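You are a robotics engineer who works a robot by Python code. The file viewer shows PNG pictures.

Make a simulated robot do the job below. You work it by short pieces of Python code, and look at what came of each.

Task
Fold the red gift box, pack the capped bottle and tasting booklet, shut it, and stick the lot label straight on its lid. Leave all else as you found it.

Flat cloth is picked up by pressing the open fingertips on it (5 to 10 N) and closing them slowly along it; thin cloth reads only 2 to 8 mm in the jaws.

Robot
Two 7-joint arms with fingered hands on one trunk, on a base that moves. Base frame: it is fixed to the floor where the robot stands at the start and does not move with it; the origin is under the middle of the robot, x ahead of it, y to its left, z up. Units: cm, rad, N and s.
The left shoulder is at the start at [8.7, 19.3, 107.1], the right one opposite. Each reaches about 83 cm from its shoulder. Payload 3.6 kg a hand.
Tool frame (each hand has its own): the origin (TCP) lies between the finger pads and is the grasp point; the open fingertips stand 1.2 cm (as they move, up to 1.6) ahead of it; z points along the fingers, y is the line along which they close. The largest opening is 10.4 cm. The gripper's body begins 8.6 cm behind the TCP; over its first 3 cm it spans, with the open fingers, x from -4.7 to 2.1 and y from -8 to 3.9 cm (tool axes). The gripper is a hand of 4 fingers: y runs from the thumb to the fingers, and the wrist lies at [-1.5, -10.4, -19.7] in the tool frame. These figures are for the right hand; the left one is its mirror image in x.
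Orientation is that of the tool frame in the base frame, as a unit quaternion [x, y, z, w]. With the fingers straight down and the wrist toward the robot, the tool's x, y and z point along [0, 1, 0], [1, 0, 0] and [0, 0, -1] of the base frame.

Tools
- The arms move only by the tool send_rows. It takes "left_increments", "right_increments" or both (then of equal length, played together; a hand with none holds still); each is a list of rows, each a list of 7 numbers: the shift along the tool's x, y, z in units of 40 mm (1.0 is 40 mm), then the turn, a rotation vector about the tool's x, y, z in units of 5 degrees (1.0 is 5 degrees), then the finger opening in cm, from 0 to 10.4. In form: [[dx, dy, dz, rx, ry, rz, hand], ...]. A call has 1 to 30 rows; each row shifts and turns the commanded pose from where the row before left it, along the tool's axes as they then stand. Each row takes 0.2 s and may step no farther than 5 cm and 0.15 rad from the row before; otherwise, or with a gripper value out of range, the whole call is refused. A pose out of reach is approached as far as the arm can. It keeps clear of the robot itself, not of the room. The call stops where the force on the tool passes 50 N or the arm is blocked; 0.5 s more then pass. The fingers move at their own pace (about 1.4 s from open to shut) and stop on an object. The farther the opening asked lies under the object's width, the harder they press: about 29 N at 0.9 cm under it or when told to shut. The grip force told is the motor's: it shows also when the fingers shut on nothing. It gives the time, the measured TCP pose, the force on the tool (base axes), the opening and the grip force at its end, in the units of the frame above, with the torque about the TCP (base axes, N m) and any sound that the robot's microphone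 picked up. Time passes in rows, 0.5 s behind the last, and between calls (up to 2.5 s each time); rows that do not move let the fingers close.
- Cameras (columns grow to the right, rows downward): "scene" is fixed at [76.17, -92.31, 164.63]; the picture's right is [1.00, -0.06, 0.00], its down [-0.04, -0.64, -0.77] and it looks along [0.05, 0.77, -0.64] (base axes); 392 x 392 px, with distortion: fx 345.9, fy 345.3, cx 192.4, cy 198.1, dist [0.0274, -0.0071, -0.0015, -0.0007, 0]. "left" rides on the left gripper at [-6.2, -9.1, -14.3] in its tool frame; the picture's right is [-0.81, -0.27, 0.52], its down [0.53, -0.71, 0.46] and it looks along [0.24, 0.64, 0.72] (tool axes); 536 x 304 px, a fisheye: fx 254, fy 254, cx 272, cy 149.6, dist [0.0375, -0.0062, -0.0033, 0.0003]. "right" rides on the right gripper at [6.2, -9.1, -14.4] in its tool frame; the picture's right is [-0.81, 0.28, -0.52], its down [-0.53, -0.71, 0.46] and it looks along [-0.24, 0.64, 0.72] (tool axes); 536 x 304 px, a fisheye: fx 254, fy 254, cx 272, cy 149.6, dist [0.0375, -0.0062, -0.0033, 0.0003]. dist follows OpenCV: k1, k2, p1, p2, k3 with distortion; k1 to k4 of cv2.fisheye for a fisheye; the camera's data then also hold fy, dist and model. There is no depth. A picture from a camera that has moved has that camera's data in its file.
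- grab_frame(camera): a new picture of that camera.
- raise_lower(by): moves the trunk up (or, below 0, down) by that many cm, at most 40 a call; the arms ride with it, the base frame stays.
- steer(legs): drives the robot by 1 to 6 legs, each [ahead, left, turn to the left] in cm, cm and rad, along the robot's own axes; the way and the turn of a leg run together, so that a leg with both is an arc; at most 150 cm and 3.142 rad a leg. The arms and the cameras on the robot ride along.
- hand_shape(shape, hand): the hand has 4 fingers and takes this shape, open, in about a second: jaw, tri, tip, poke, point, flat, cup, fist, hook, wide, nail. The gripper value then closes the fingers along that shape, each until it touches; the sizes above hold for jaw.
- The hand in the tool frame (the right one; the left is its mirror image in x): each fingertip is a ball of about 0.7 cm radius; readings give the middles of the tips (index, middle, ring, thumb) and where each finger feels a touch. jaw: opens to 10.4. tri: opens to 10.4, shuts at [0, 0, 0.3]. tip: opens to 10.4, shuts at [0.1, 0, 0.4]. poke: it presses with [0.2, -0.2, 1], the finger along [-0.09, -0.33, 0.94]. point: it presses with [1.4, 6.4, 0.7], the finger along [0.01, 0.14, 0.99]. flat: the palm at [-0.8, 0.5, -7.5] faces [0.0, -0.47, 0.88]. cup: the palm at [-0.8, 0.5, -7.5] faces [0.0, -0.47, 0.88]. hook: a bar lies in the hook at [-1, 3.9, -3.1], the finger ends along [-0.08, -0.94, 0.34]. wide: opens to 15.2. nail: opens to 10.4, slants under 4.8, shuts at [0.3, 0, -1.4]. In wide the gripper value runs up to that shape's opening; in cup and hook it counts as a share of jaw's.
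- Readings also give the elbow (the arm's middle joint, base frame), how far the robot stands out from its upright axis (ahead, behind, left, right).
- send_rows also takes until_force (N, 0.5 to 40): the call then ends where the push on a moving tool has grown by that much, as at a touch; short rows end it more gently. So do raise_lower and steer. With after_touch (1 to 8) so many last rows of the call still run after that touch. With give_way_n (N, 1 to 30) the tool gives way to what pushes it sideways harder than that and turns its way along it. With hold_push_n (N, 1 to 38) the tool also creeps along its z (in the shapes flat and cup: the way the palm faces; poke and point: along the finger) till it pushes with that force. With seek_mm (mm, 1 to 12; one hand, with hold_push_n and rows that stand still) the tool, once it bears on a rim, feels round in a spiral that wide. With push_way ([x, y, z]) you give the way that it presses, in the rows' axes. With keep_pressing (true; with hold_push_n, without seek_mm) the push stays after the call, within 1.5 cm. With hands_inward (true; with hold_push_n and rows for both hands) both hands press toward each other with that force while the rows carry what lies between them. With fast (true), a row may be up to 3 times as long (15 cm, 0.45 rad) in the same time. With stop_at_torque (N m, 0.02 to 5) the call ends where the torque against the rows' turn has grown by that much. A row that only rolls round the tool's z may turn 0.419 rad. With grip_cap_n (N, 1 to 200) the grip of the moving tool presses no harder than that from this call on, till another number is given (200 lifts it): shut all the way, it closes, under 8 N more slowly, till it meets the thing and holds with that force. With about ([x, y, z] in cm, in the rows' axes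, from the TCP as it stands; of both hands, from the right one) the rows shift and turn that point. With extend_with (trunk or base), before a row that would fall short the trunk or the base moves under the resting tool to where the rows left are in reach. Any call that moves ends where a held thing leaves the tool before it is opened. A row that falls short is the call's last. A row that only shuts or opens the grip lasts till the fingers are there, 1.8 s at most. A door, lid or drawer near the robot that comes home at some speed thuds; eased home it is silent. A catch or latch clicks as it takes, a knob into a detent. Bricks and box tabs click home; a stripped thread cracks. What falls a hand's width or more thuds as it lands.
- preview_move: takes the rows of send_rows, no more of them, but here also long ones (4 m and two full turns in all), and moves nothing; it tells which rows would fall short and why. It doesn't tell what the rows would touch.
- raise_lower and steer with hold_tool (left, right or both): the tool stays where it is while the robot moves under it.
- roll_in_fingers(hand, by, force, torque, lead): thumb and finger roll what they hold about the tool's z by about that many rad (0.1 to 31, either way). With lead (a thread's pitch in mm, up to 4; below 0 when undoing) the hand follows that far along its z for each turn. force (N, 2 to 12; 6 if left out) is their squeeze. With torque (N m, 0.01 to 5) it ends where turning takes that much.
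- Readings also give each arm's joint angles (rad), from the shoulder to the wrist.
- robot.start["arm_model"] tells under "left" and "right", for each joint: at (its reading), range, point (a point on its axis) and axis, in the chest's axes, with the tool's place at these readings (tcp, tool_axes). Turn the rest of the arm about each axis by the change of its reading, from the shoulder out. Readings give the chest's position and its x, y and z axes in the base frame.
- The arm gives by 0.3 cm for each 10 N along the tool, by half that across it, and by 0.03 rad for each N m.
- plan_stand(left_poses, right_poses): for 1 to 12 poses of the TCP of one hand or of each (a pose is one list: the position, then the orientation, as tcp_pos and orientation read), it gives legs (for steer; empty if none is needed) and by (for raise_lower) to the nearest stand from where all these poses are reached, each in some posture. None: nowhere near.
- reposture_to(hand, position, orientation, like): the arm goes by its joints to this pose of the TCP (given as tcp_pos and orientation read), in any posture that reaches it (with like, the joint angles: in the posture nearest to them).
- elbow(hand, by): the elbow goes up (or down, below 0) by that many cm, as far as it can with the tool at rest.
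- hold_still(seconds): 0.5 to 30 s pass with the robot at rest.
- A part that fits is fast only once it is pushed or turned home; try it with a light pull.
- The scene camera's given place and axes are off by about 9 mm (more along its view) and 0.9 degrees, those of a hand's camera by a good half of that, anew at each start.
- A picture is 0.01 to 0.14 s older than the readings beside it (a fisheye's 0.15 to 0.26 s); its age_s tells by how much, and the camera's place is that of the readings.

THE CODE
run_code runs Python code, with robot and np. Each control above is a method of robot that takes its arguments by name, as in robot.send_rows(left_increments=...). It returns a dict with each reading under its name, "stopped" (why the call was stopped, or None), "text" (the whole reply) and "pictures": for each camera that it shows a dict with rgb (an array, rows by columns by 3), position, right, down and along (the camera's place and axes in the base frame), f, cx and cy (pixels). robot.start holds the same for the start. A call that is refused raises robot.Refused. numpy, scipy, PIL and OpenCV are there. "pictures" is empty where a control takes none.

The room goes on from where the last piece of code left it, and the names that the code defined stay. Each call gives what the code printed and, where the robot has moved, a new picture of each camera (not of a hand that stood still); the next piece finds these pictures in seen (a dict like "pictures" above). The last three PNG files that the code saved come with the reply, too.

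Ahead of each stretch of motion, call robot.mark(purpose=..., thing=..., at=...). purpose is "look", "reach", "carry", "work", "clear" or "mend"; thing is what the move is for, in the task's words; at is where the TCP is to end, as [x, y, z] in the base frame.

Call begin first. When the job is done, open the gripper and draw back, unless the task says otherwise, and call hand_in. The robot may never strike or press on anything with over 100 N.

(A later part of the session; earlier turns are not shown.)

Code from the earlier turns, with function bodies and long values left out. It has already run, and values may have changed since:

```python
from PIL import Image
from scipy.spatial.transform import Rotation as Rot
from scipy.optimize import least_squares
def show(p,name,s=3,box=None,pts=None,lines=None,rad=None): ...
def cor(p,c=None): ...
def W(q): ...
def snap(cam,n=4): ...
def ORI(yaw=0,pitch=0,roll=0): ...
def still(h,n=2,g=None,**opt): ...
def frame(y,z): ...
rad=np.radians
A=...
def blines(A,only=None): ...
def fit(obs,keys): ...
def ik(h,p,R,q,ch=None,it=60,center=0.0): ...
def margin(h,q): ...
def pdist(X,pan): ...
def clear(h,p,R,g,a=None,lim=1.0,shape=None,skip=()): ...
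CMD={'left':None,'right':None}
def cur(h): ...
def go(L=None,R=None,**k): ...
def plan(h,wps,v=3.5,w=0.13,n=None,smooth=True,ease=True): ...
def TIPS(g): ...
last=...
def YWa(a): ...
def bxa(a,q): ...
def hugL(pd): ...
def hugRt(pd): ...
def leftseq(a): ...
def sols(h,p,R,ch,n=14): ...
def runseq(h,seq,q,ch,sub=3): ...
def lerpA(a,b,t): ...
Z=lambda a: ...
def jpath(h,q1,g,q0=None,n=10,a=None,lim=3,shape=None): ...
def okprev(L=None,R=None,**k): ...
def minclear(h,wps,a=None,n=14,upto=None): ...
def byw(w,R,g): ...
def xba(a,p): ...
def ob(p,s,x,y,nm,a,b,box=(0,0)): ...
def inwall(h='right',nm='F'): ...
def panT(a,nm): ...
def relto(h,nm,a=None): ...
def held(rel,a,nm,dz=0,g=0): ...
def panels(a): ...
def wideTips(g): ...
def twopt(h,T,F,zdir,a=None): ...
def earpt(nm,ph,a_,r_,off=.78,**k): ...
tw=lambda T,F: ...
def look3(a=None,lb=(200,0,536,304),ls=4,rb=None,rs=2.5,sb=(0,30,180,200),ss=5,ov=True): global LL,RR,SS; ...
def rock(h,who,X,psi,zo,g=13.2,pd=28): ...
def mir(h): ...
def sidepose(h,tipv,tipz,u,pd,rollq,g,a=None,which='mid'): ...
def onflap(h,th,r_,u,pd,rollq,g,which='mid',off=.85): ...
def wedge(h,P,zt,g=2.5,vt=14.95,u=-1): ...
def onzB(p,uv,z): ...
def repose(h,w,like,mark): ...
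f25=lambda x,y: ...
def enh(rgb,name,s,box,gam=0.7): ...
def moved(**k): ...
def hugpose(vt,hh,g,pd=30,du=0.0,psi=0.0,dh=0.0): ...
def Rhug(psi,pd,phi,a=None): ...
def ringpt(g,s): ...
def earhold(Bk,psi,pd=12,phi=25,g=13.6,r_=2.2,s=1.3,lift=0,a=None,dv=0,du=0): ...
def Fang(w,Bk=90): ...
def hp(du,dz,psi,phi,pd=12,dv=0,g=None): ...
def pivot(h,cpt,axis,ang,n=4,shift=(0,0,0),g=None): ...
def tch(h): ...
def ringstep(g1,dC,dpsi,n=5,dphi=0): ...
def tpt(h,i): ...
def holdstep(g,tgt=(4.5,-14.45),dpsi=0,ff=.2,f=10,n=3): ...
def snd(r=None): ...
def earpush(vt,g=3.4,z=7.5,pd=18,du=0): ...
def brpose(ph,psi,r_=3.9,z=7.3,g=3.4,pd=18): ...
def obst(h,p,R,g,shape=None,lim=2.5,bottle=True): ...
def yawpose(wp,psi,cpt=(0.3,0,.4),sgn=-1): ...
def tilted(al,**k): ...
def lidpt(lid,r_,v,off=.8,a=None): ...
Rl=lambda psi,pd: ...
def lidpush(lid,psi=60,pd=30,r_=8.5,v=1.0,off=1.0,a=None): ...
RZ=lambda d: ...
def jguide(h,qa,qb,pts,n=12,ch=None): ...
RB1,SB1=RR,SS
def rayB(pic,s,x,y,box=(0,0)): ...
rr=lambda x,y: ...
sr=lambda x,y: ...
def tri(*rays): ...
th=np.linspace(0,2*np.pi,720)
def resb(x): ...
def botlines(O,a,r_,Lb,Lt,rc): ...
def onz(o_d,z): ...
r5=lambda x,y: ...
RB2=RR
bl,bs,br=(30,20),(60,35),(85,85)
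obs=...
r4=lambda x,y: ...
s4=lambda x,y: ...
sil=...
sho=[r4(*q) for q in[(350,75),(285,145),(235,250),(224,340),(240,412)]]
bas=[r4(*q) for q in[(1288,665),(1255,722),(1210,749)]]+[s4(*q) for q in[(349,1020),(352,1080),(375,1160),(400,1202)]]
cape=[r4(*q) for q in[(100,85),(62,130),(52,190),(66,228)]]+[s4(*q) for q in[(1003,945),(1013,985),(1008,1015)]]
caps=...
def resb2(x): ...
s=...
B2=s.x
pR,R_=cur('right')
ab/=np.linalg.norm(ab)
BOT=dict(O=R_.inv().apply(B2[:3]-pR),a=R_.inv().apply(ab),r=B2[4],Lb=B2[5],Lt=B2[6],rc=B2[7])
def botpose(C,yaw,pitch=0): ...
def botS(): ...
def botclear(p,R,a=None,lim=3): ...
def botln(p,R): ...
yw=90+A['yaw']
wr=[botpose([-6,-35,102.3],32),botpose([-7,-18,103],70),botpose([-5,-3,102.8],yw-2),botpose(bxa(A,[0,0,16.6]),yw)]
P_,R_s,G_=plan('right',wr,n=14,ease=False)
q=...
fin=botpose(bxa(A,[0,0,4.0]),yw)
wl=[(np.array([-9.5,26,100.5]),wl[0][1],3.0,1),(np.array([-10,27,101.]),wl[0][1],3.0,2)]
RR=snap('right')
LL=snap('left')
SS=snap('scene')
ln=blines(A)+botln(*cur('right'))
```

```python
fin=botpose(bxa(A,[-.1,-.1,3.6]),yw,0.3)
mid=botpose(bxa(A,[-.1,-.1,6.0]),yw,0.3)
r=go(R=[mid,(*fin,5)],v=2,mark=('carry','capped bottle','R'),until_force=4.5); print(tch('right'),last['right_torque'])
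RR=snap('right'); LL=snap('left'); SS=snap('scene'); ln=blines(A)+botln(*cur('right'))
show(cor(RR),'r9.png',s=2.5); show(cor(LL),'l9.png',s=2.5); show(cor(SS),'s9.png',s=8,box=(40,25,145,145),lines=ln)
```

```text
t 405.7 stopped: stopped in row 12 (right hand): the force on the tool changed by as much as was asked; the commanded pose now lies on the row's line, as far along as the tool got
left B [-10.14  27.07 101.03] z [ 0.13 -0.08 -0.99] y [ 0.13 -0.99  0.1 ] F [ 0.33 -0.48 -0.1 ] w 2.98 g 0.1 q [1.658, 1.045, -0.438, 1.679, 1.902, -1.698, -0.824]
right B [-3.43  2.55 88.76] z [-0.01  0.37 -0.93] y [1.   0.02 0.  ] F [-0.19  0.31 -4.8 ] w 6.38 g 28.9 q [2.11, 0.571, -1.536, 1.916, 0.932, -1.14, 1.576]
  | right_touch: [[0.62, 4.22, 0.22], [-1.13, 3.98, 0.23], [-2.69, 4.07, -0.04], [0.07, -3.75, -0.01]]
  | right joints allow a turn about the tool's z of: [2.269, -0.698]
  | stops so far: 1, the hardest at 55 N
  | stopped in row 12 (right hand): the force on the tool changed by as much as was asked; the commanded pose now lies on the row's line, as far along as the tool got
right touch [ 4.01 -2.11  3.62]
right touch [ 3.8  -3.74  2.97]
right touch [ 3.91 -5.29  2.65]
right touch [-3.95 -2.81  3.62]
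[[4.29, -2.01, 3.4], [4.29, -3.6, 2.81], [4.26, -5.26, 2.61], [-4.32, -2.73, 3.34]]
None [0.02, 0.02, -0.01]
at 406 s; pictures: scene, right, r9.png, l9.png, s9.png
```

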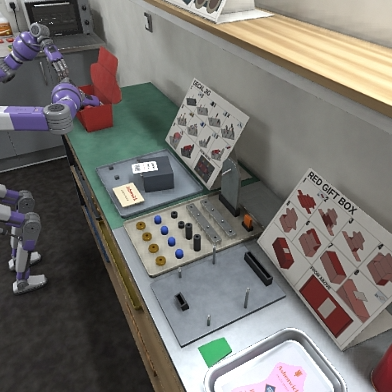

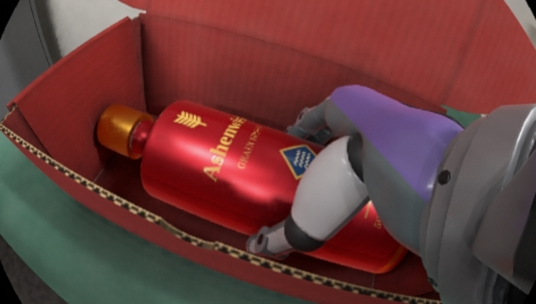

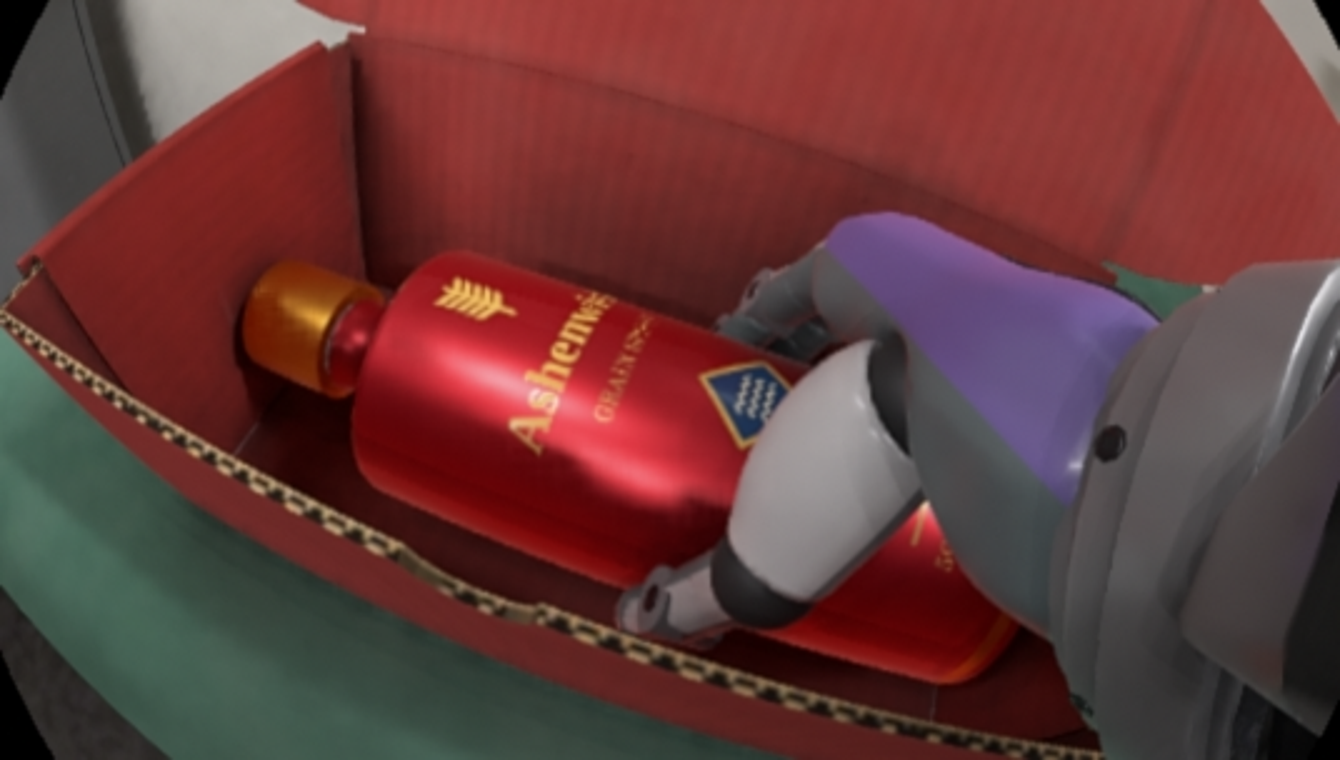

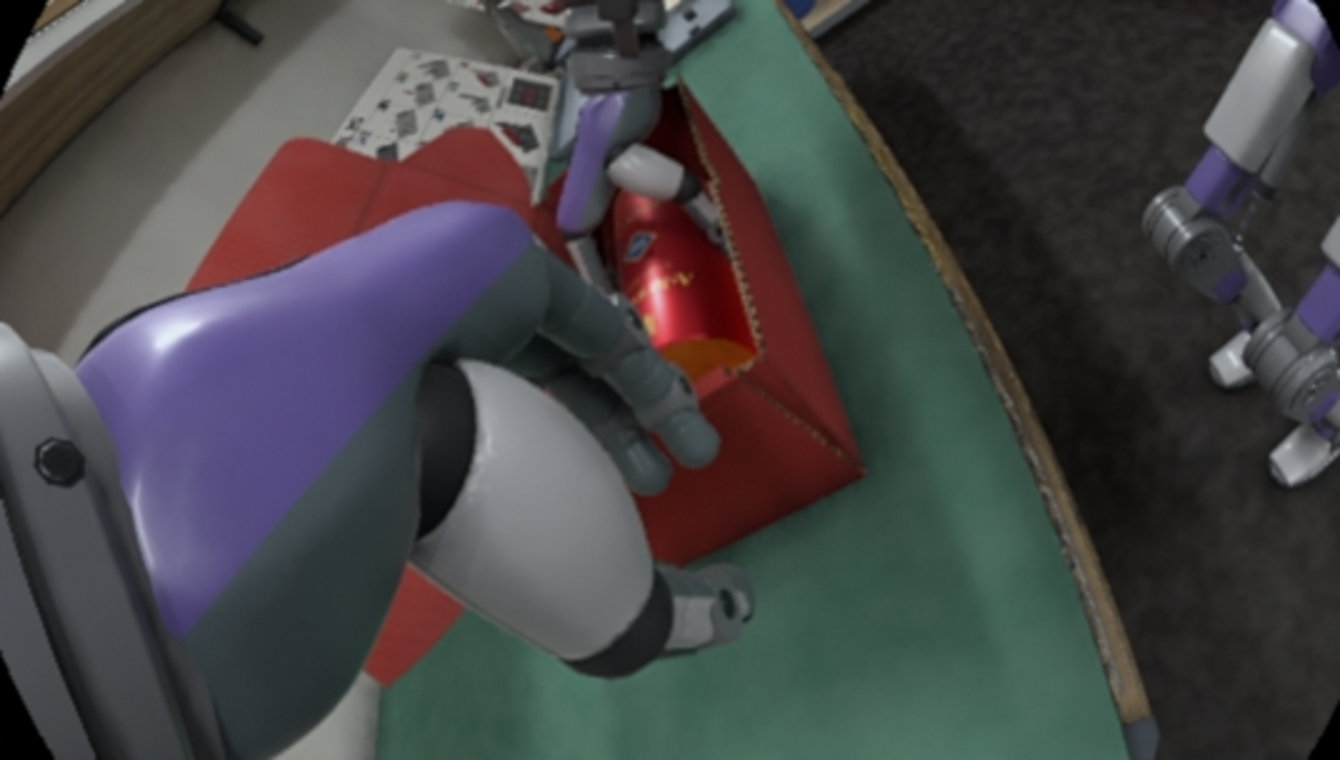

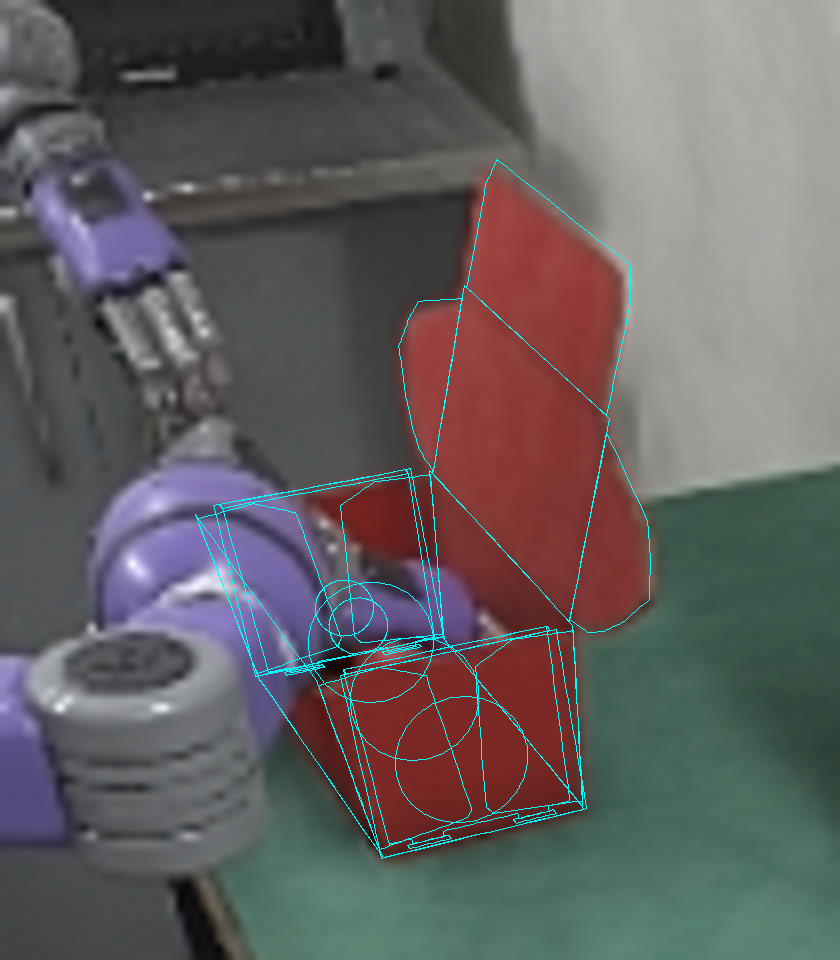

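```python
RB3=RR
show(cor(RR),'r9.png',s=5,box=(0,0,200,200),lines=ln); show(cor(RR),'r8.png',s=6,box=(330,170,480,304),lines=ln)
im=Image.fromarray(np.clip(RR['rgb'].astype(float)*2.2,0,255).astype('uint8')).crop((330,200,480,304)).resize((1200,832),Image.BICUBIC); im.save('r7.png')
```

```text
at 406 s; pictures: r9.png, r8.png, r7.png
```

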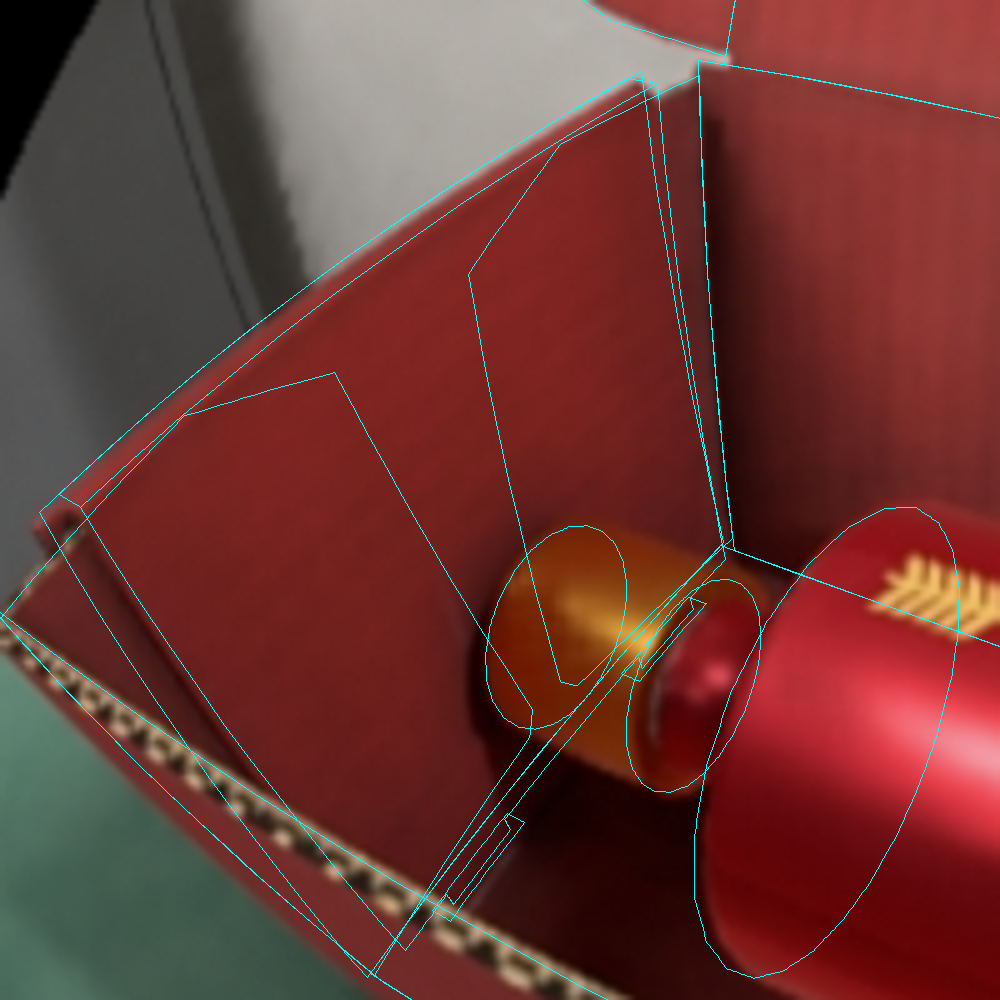

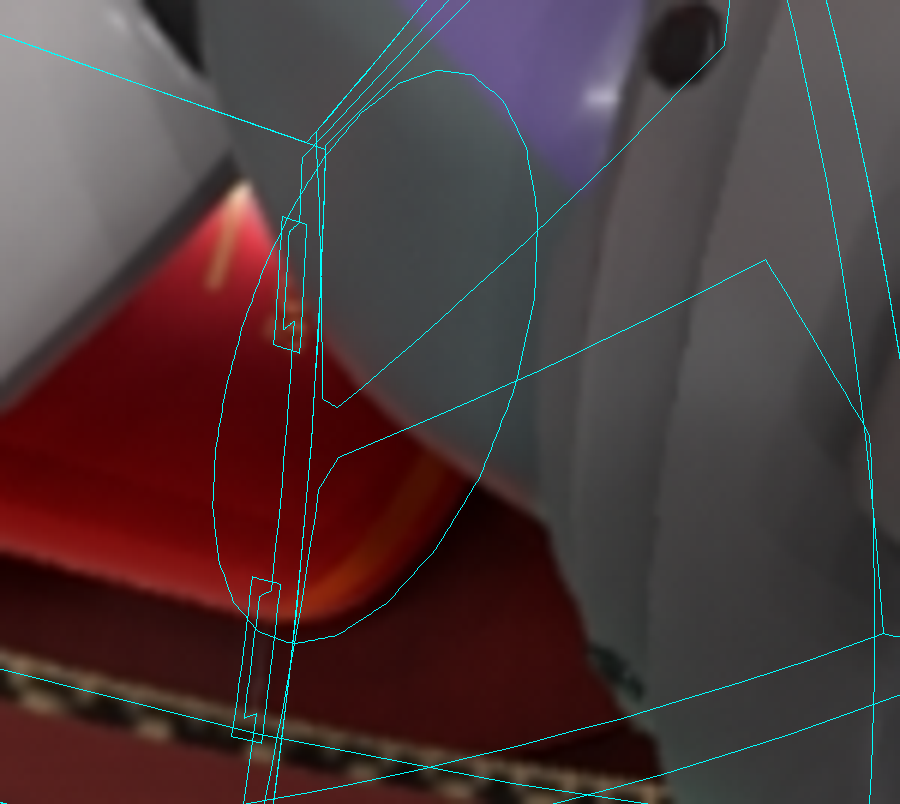

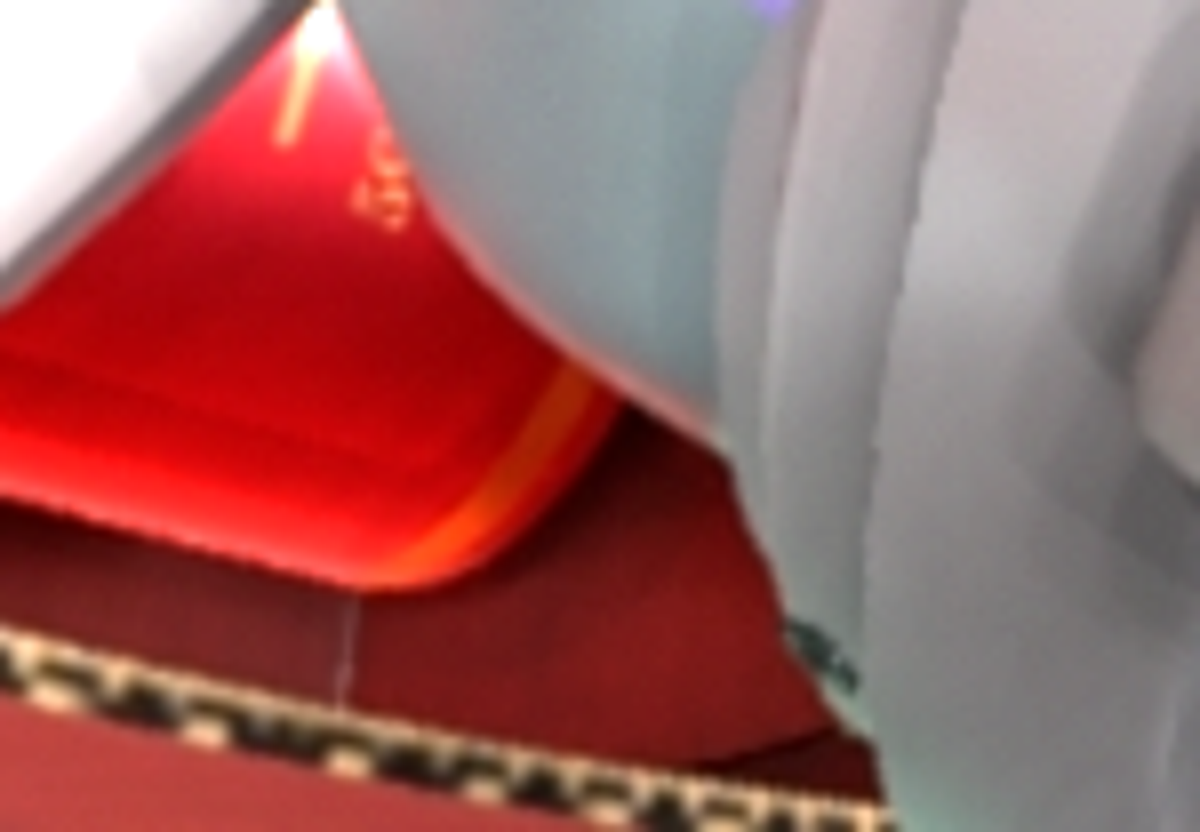

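```python
A['dv']=5.15
p,R=cur('right')
r=go(R=[(p+[0,-.13,-.2],R,5.2,1)],mark=('carry','capped bottle','R'))
p,R=cur('right')
robot.mark(purpose='clear',thing='capped bottle',at=[round(float(x),1) for x in W(p+[0,0,11])])
r=still('right',1,g=8.8); CMD['right']=None; print(tch('right'))
p,R=cur('right')
Rk=ORI(0); hb=np.array([-11.2,-66.3,96.5])
w1=[(p+[0,0,5],R,8.8),(p+[-.3,0,10.5],R,8.8)]
w2=[(np.array([-7,-10,102.]),ORI(0,3,12),8.8),(np.array([-11,-45,101.5]),ORI(0,3,0),9.0),(hb,Rk,9.0)]
ok=okprev(R=w1+w2); print(ok)
q=last['right_joint angles']; P_,R_s,G_=plan('right',w1+w2,n=20,ease=False)
for i in range(len(P_)):
    q,e=ik('right',P_[i],R_s[i],q,center=.1,it=25); print(P_[i],'%.1f %.2f'%(e,margin('right',q)),clear('right',P_[i],R_s[i],8.8,A,lim=.8),obst('right',P_[i],R_s[i],9,bottle=False))
```

```text
t 406.1 stopped: None
left B [-10.14  27.08 101.05] z [ 0.13 -0.08 -0.99] y [ 0.13 -0.99  0.1 ] F [ 0.08  0.18 -0.4 ] w 2.98 g 0.1 q [1.658, 1.045, -0.438, 1.679, 1.902, -1.698, -0.824]
right B [-3.44  2.53 88.75] z [-0.    0.37 -0.93] y [1.   0.02 0.  ] F [ 0.04  0.09 -2.3 ] w 6.38 g 29.1 q [2.108, 0.572, -1.536, 1.918, 0.929, -1.136, 1.576]
  | right_touch: [[0.58, 4.24, 0.2], [-1.14, 3.96, 0.28], [-2.79, 3.85, -0.03], [0.1, -3.72, 0.0]]
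  | right joints allow a turn about the tool's z of: [2.269, -0.698]
  | stops so far: 1, the hardest at 55 N
t 407.6 stopped: None
left B [-10.14  26.87 101.04] z [ 0.13 -0.08 -0.99] y [ 0.13 -0.99  0.1 ] F [ 0.28 -0.57  0.3 ] w 2.98 g 0.1 q [1.658, 1.045, -0.438, 1.679, 1.902, -1.698, -0.824]
right B [-3.56  2.26 88.46] z [-0.    0.37 -0.93] y [1.   0.02 0.  ] F [-1.03 -0.07  1.8 ] w 9.2 g 18.7 q [2.105, 0.574, -1.538, 1.92, 0.925, -1.138, 1.578]
  | left_mean force: [-0.26, 0.26, -0.08]
  | right_mean force: [-1.17, 0.01, 0.5]
  | right_touch: [[0.72, 3.81, -1.62], [-1.08, 6.86, -1.16], -, [0.12, -4.12, -0.7]]
  | right joints allow a turn about the tool's z of: [2.269, -0.698]
  | stops so far: 1, the hardest at 55 N
right touch [ 3.48 -2.77  5.07]
right touch [ 6.55 -4.24  4.  ]
right touch [-4.44 -3.08  3.97]
[[4.78, -2.14, 3.07], [4.89, -3.72, 2.55], [4.85, -5.43, 2.29], [-5.18, -2.64, 2.96]]
None
(True, 25, 'every row is in reach')
[-3.56  2.26 88.46] 0.0 0.59 {'F:thumbtip': 0.4, 'F:thumb': 0.7, 'B:middle': 0.7, 'B:middletip': 0.7, 'B:ringtip': 0.7} {}
[-3.56  2.26 92.49] 0.0 0.59 {} {}
[-3.67  2.26 96.96] 0.0 0.61 {} {}
[-4.06  1.92 99.59] 0.0 0.61 {} {}
[ -5.03  -1.3  100.92] 0.0 0.55 {} {}
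[ -6.23  -6.19 101.76] 0.0 0.47 {} {}
[ -7.11 -10.64 102.  ] 0.0 0.41 {} {}
[ -7.76 -14.57 101.99] 0.0 0.38 {} {}
[ -8.4  -18.54 101.97] 0.0 0.37 {} {}
[ -9.   -22.55 101.94] 0.0 0.37 {} {}
[ -9.55 -26.59 101.89] 0.0 0.39 {} {}
[-10.03 -30.64 101.83] 0.0 0.43 {} {}
[-10.43 -34.69 101.75] 0.0 0.49 {} {}
[-10.74 -38.72 101.67] 0.0 0.56 {} {}
[-10.94 -42.72 101.56] 0.0 0.64 {} {}
[-11.03 -46.69 101.41] 0.0 0.71 {} {}
[-11.08 -50.64 100.9 ] 0.0 0.72 {} {}
[-11.13 -54.57 100.06] 0.0 0.72 {} {}
[-11.17 -58.49  98.98] 0.0 0.71 {} {}
[-11.19 -62.4   97.76] 0.0 0.68 {} {}
[-11.2 -66.3  96.5] 0.0 0.62 {} {'disp:middletip': 1.9}
at 408 s; pictures: scene, right
```

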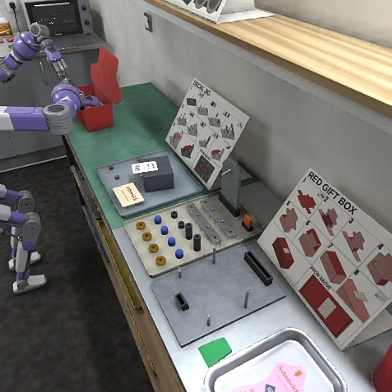

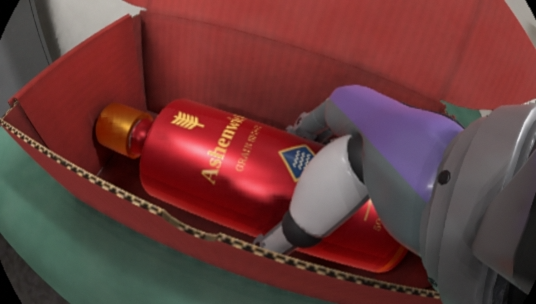

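```python
p,R=cur('right')
r=go(R=[(p+[-.15,0,.15],R,9.9,2)],tail=1); print(tch('right'))
```

```text
t 410.1 stopped: None
left B [-10.12  26.87 101.03] z [ 0.13 -0.08 -0.99] y [ 0.13 -0.99  0.1 ] F [ 0.16  0.81 -0.8 ] w 2.98 g 0.1 q [1.658, 1.045, -0.438, 1.679, 1.902, -1.698, -0.824]
right B [-3.5   2.42 88.71] z [-0.    0.37 -0.93] y [1.   0.02 0.  ] F [ 0.23 -0.44  1.1 ] w 9.53 g 0.0 q [2.107, 0.574, -1.536, 1.923, 0.925, -1.141, 1.58]
  | right_touch: [[0.63, 3.93, -1.51], [-1.11, 6.89, -1.01], -, [0.08, -3.85, -1.8]]
  | right joints allow a turn about the tool's z of: [2.094, -0.698]
  | stops so far: 1, the hardest at 55 N
right touch [ 3.66 -2.65  5.19]
right touch [ 6.65 -4.04  4.09]
right touch [-4.11 -3.38  5.23]
[[4.84, -1.97, 3.32], [4.99, -3.53, 2.68], [5.39, -5.22, 2.46], [-5.21, -2.7, 3.16]]
None
at 410 s; pictures: scene, right
```

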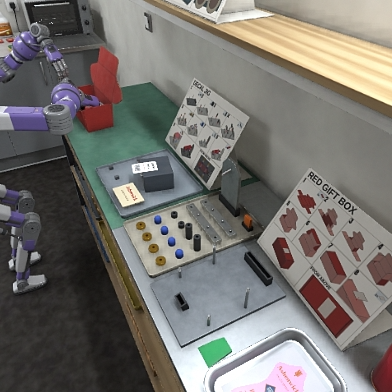

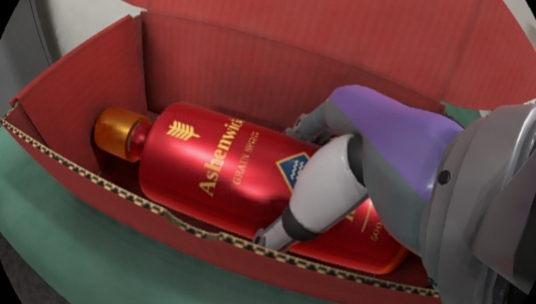

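```python
p,R=cur('right')
w1=[(p+[-.1,0,2],R,9.9,2),(p+[-.2,0,5],R,9.6),(p+[-.4,0,10.7],R,9.0)]
r=go(R=w1,v=3,mark=('clear','capped bottle','R')); print(tch('right'))
look3(A,lb=None,ls=2.5)
```

```text
t 412.0 stopped: None
left B [-10.11  26.87 101.02] z [ 0.13 -0.08 -0.99] y [ 0.13 -0.99  0.1 ] F [-0.85  0.07  0.7 ] w 2.98 g 0.1 q [1.653, 1.047, -0.438, 1.681, 1.902, -1.695, -0.826]
right B [-4.03  2.27 99.48] z [-0.01  0.37 -0.93] y [1.   0.02 0.  ] F [-0.09  0.04  0.3 ] w 8.89 g 0.0 q [2.278, 0.557, -1.398, 1.89, 1.171, -1.288, 1.489]
  | right joints allow a turn about the tool's z of: [2.269, -2.793]
  | stops so far: 1, the hardest at 55 N
[[3.29, -2.0, 13.86], [4.01, -3.67, 13.56], [4.53, -5.35, 13.19], [-3.97, -2.66, 13.73]]
None
at 412 s; pictures: scene, right, r9.png, l9.png, s9.png
```

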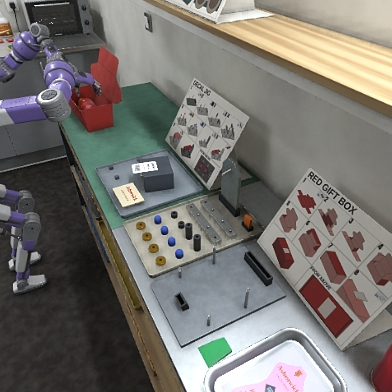

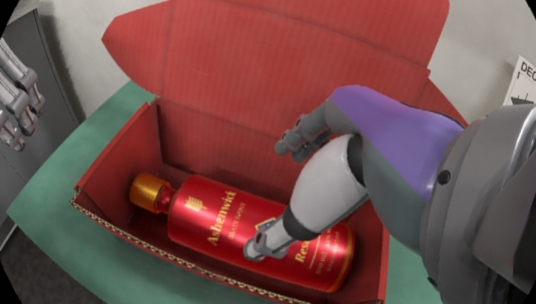

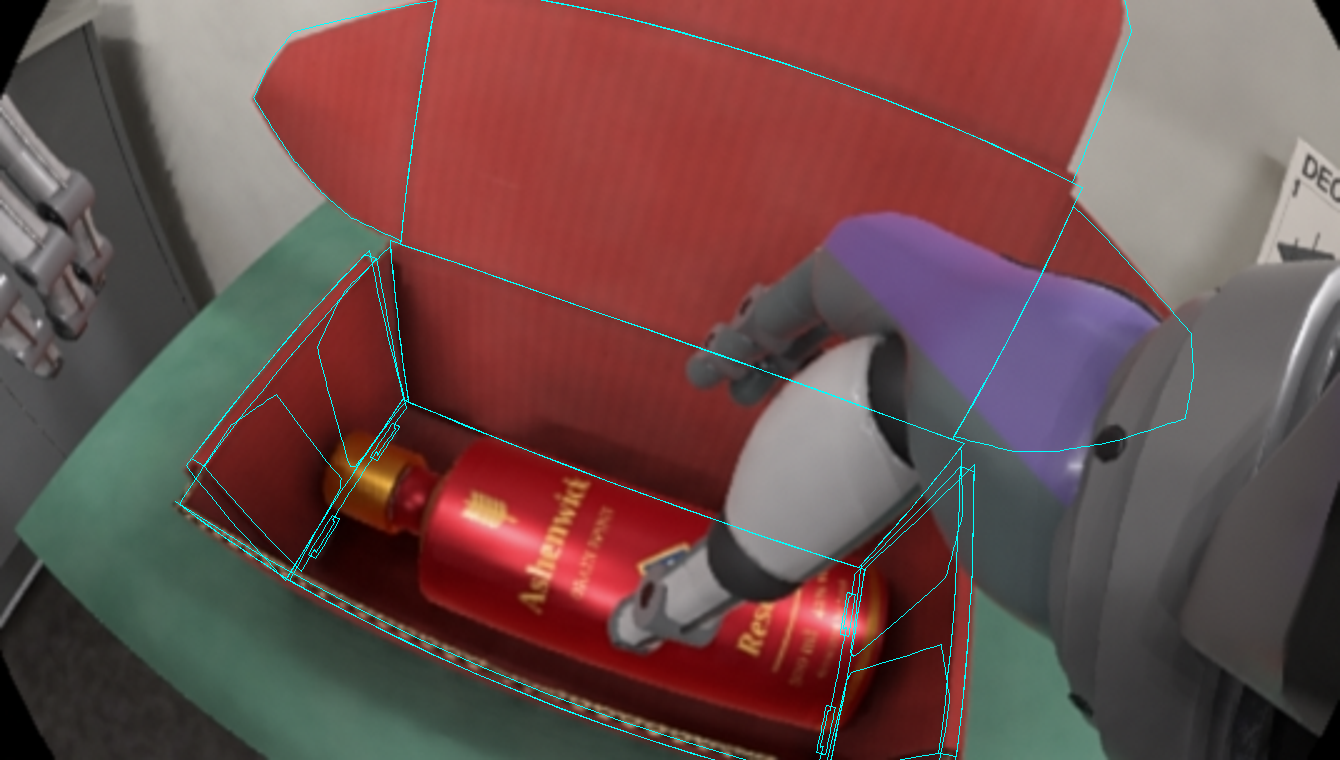

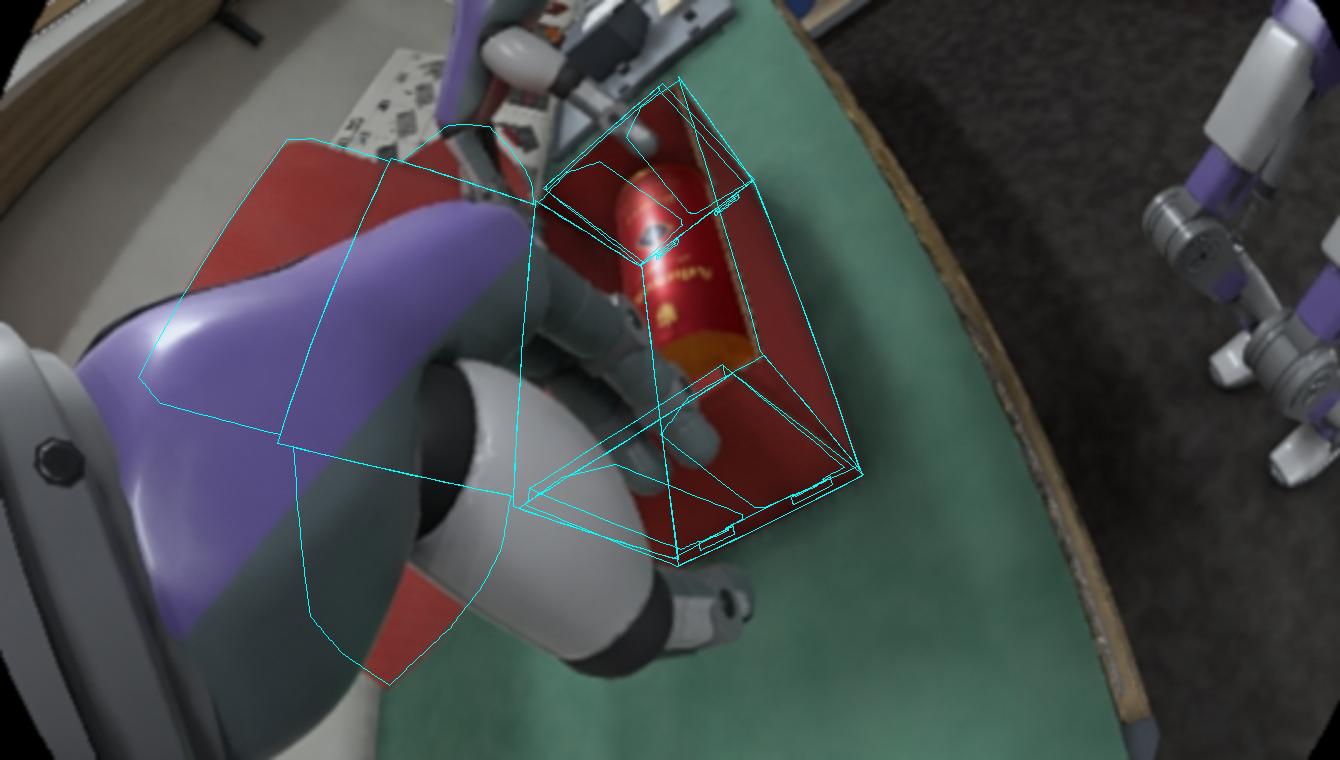

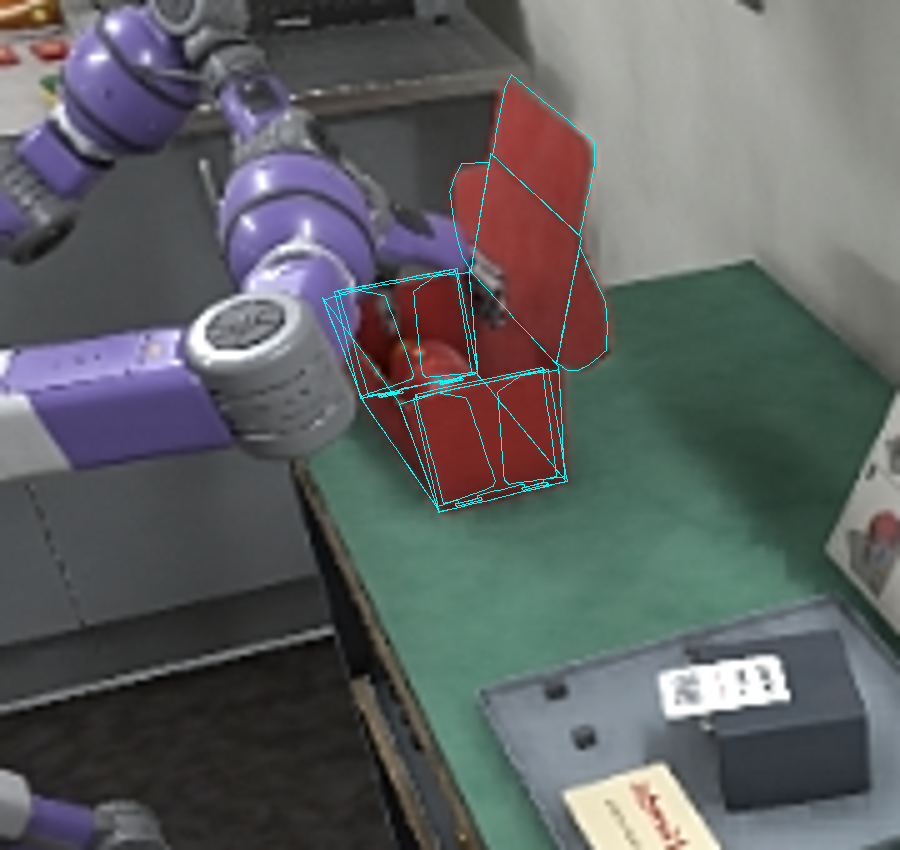

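```python
RB4,LB4=RR,LL
w2=[(np.array([-7,-10,102.]),ORI(0,3,12),10.4),(np.array([-11,-45,101.5]),ORI(0,3,0),10.4),(hb,Rk,9.2)]
ok=okprev(R=w2); print(ok)
if ok[0]: r=go(R=w2,v=4.5,mark=('reach','tasting booklet','R'))
print(last['right_fingertips'])
RR=snap('right'); SS=snap('scene'); show(cor(RR),'r9.png',s=2.5); show(cor(SS),'s9.png',s=8,box=(80,110,200,220))
```

```text
(True, 22, 'every row is in reach')
t 415.9 stopped: None
left B [-10.1   26.86 101.02] z [ 0.13 -0.08 -0.99] y [ 0.13 -0.99  0.1 ] F [-1.12  0.2   0.5 ] w 2.98 g 0.0 q [1.674, 1.042, -0.435, 1.676, 1.904, -1.71, -0.813]
right B [-11.37 -66.28  96.51] z [ 0.  0. -1.] y [1. 0. 0.] F [ 0.89  0.02 -0.7 ] w 9.21 g 0.1 q [2.306, 1.391, -1.337, 0.815, 1.7, -1.321, -0.607]
  | right joints allow a turn about the tool's z of: [2.269, -0.175]
  | stops so far: 1, the hardest at 55 N
[[0.57, 5.34, 0.47], [-1.11, 5.26, 0.46], [-2.78, 5.34, 0.08], [-0.02, -5.34, 0.27]]
at 416 s; pictures: scene, right, r9.png, s9.png
```

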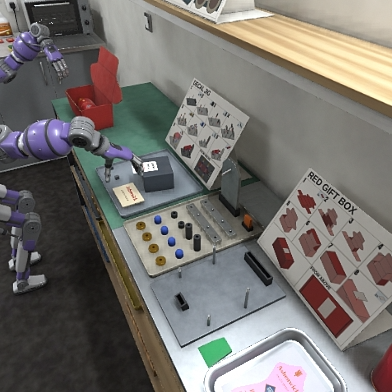

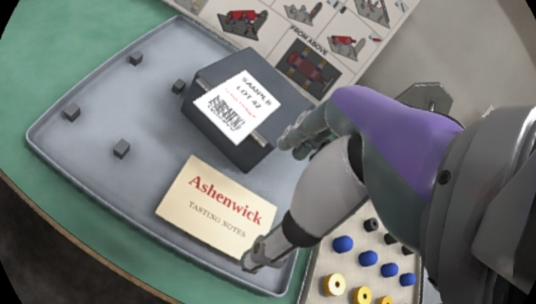

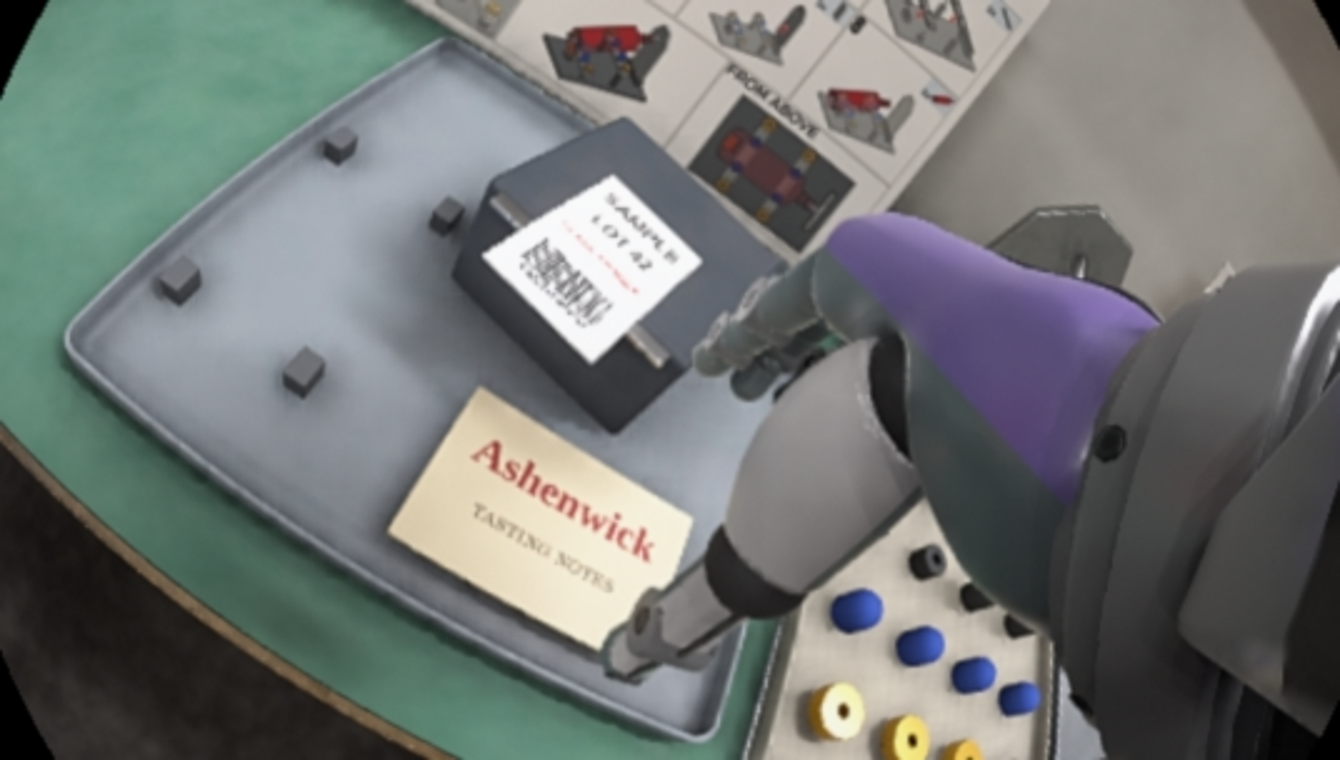

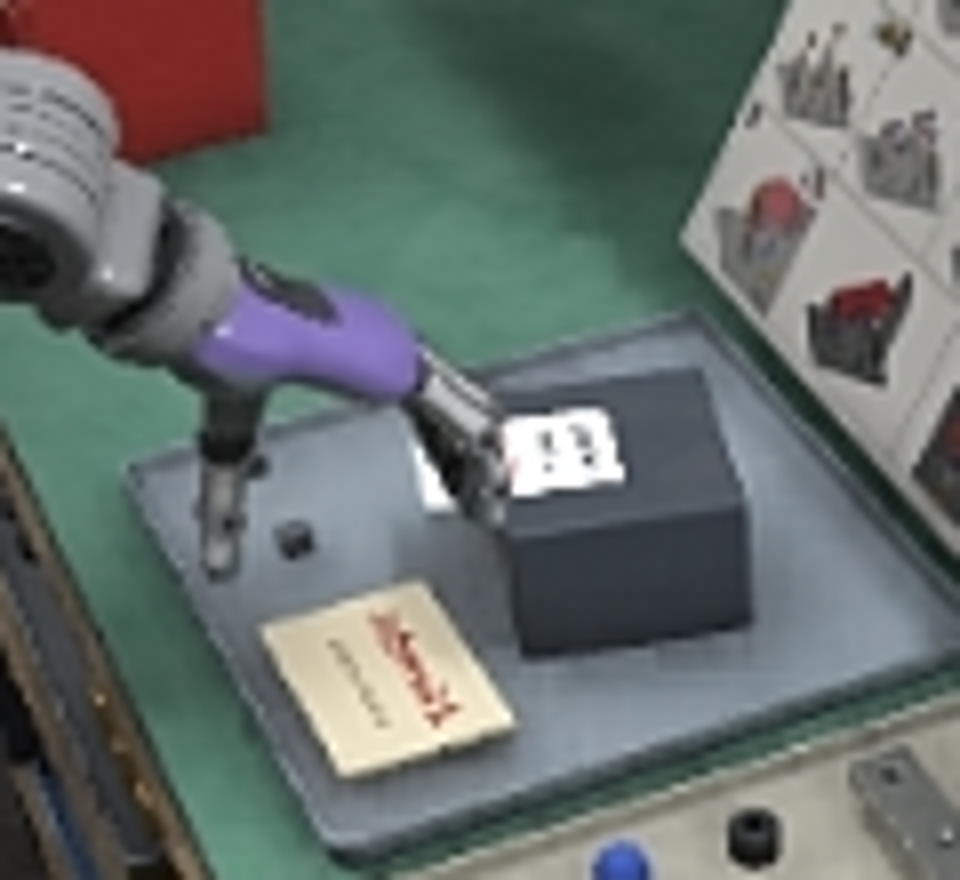

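```python
RB5,SB5=RR,SS
show(cor(RB5),'r9.png',s=6,box=(145,40,295,270)); show(cor(RB2),'r8.png',s=8,box=(225,20,360,120)); show(cor(RB1),'r7.png',s=8,box=(200,95,320,200))
```

```text
at 416 s; pictures: r9.png, r8.png, r7.png
```

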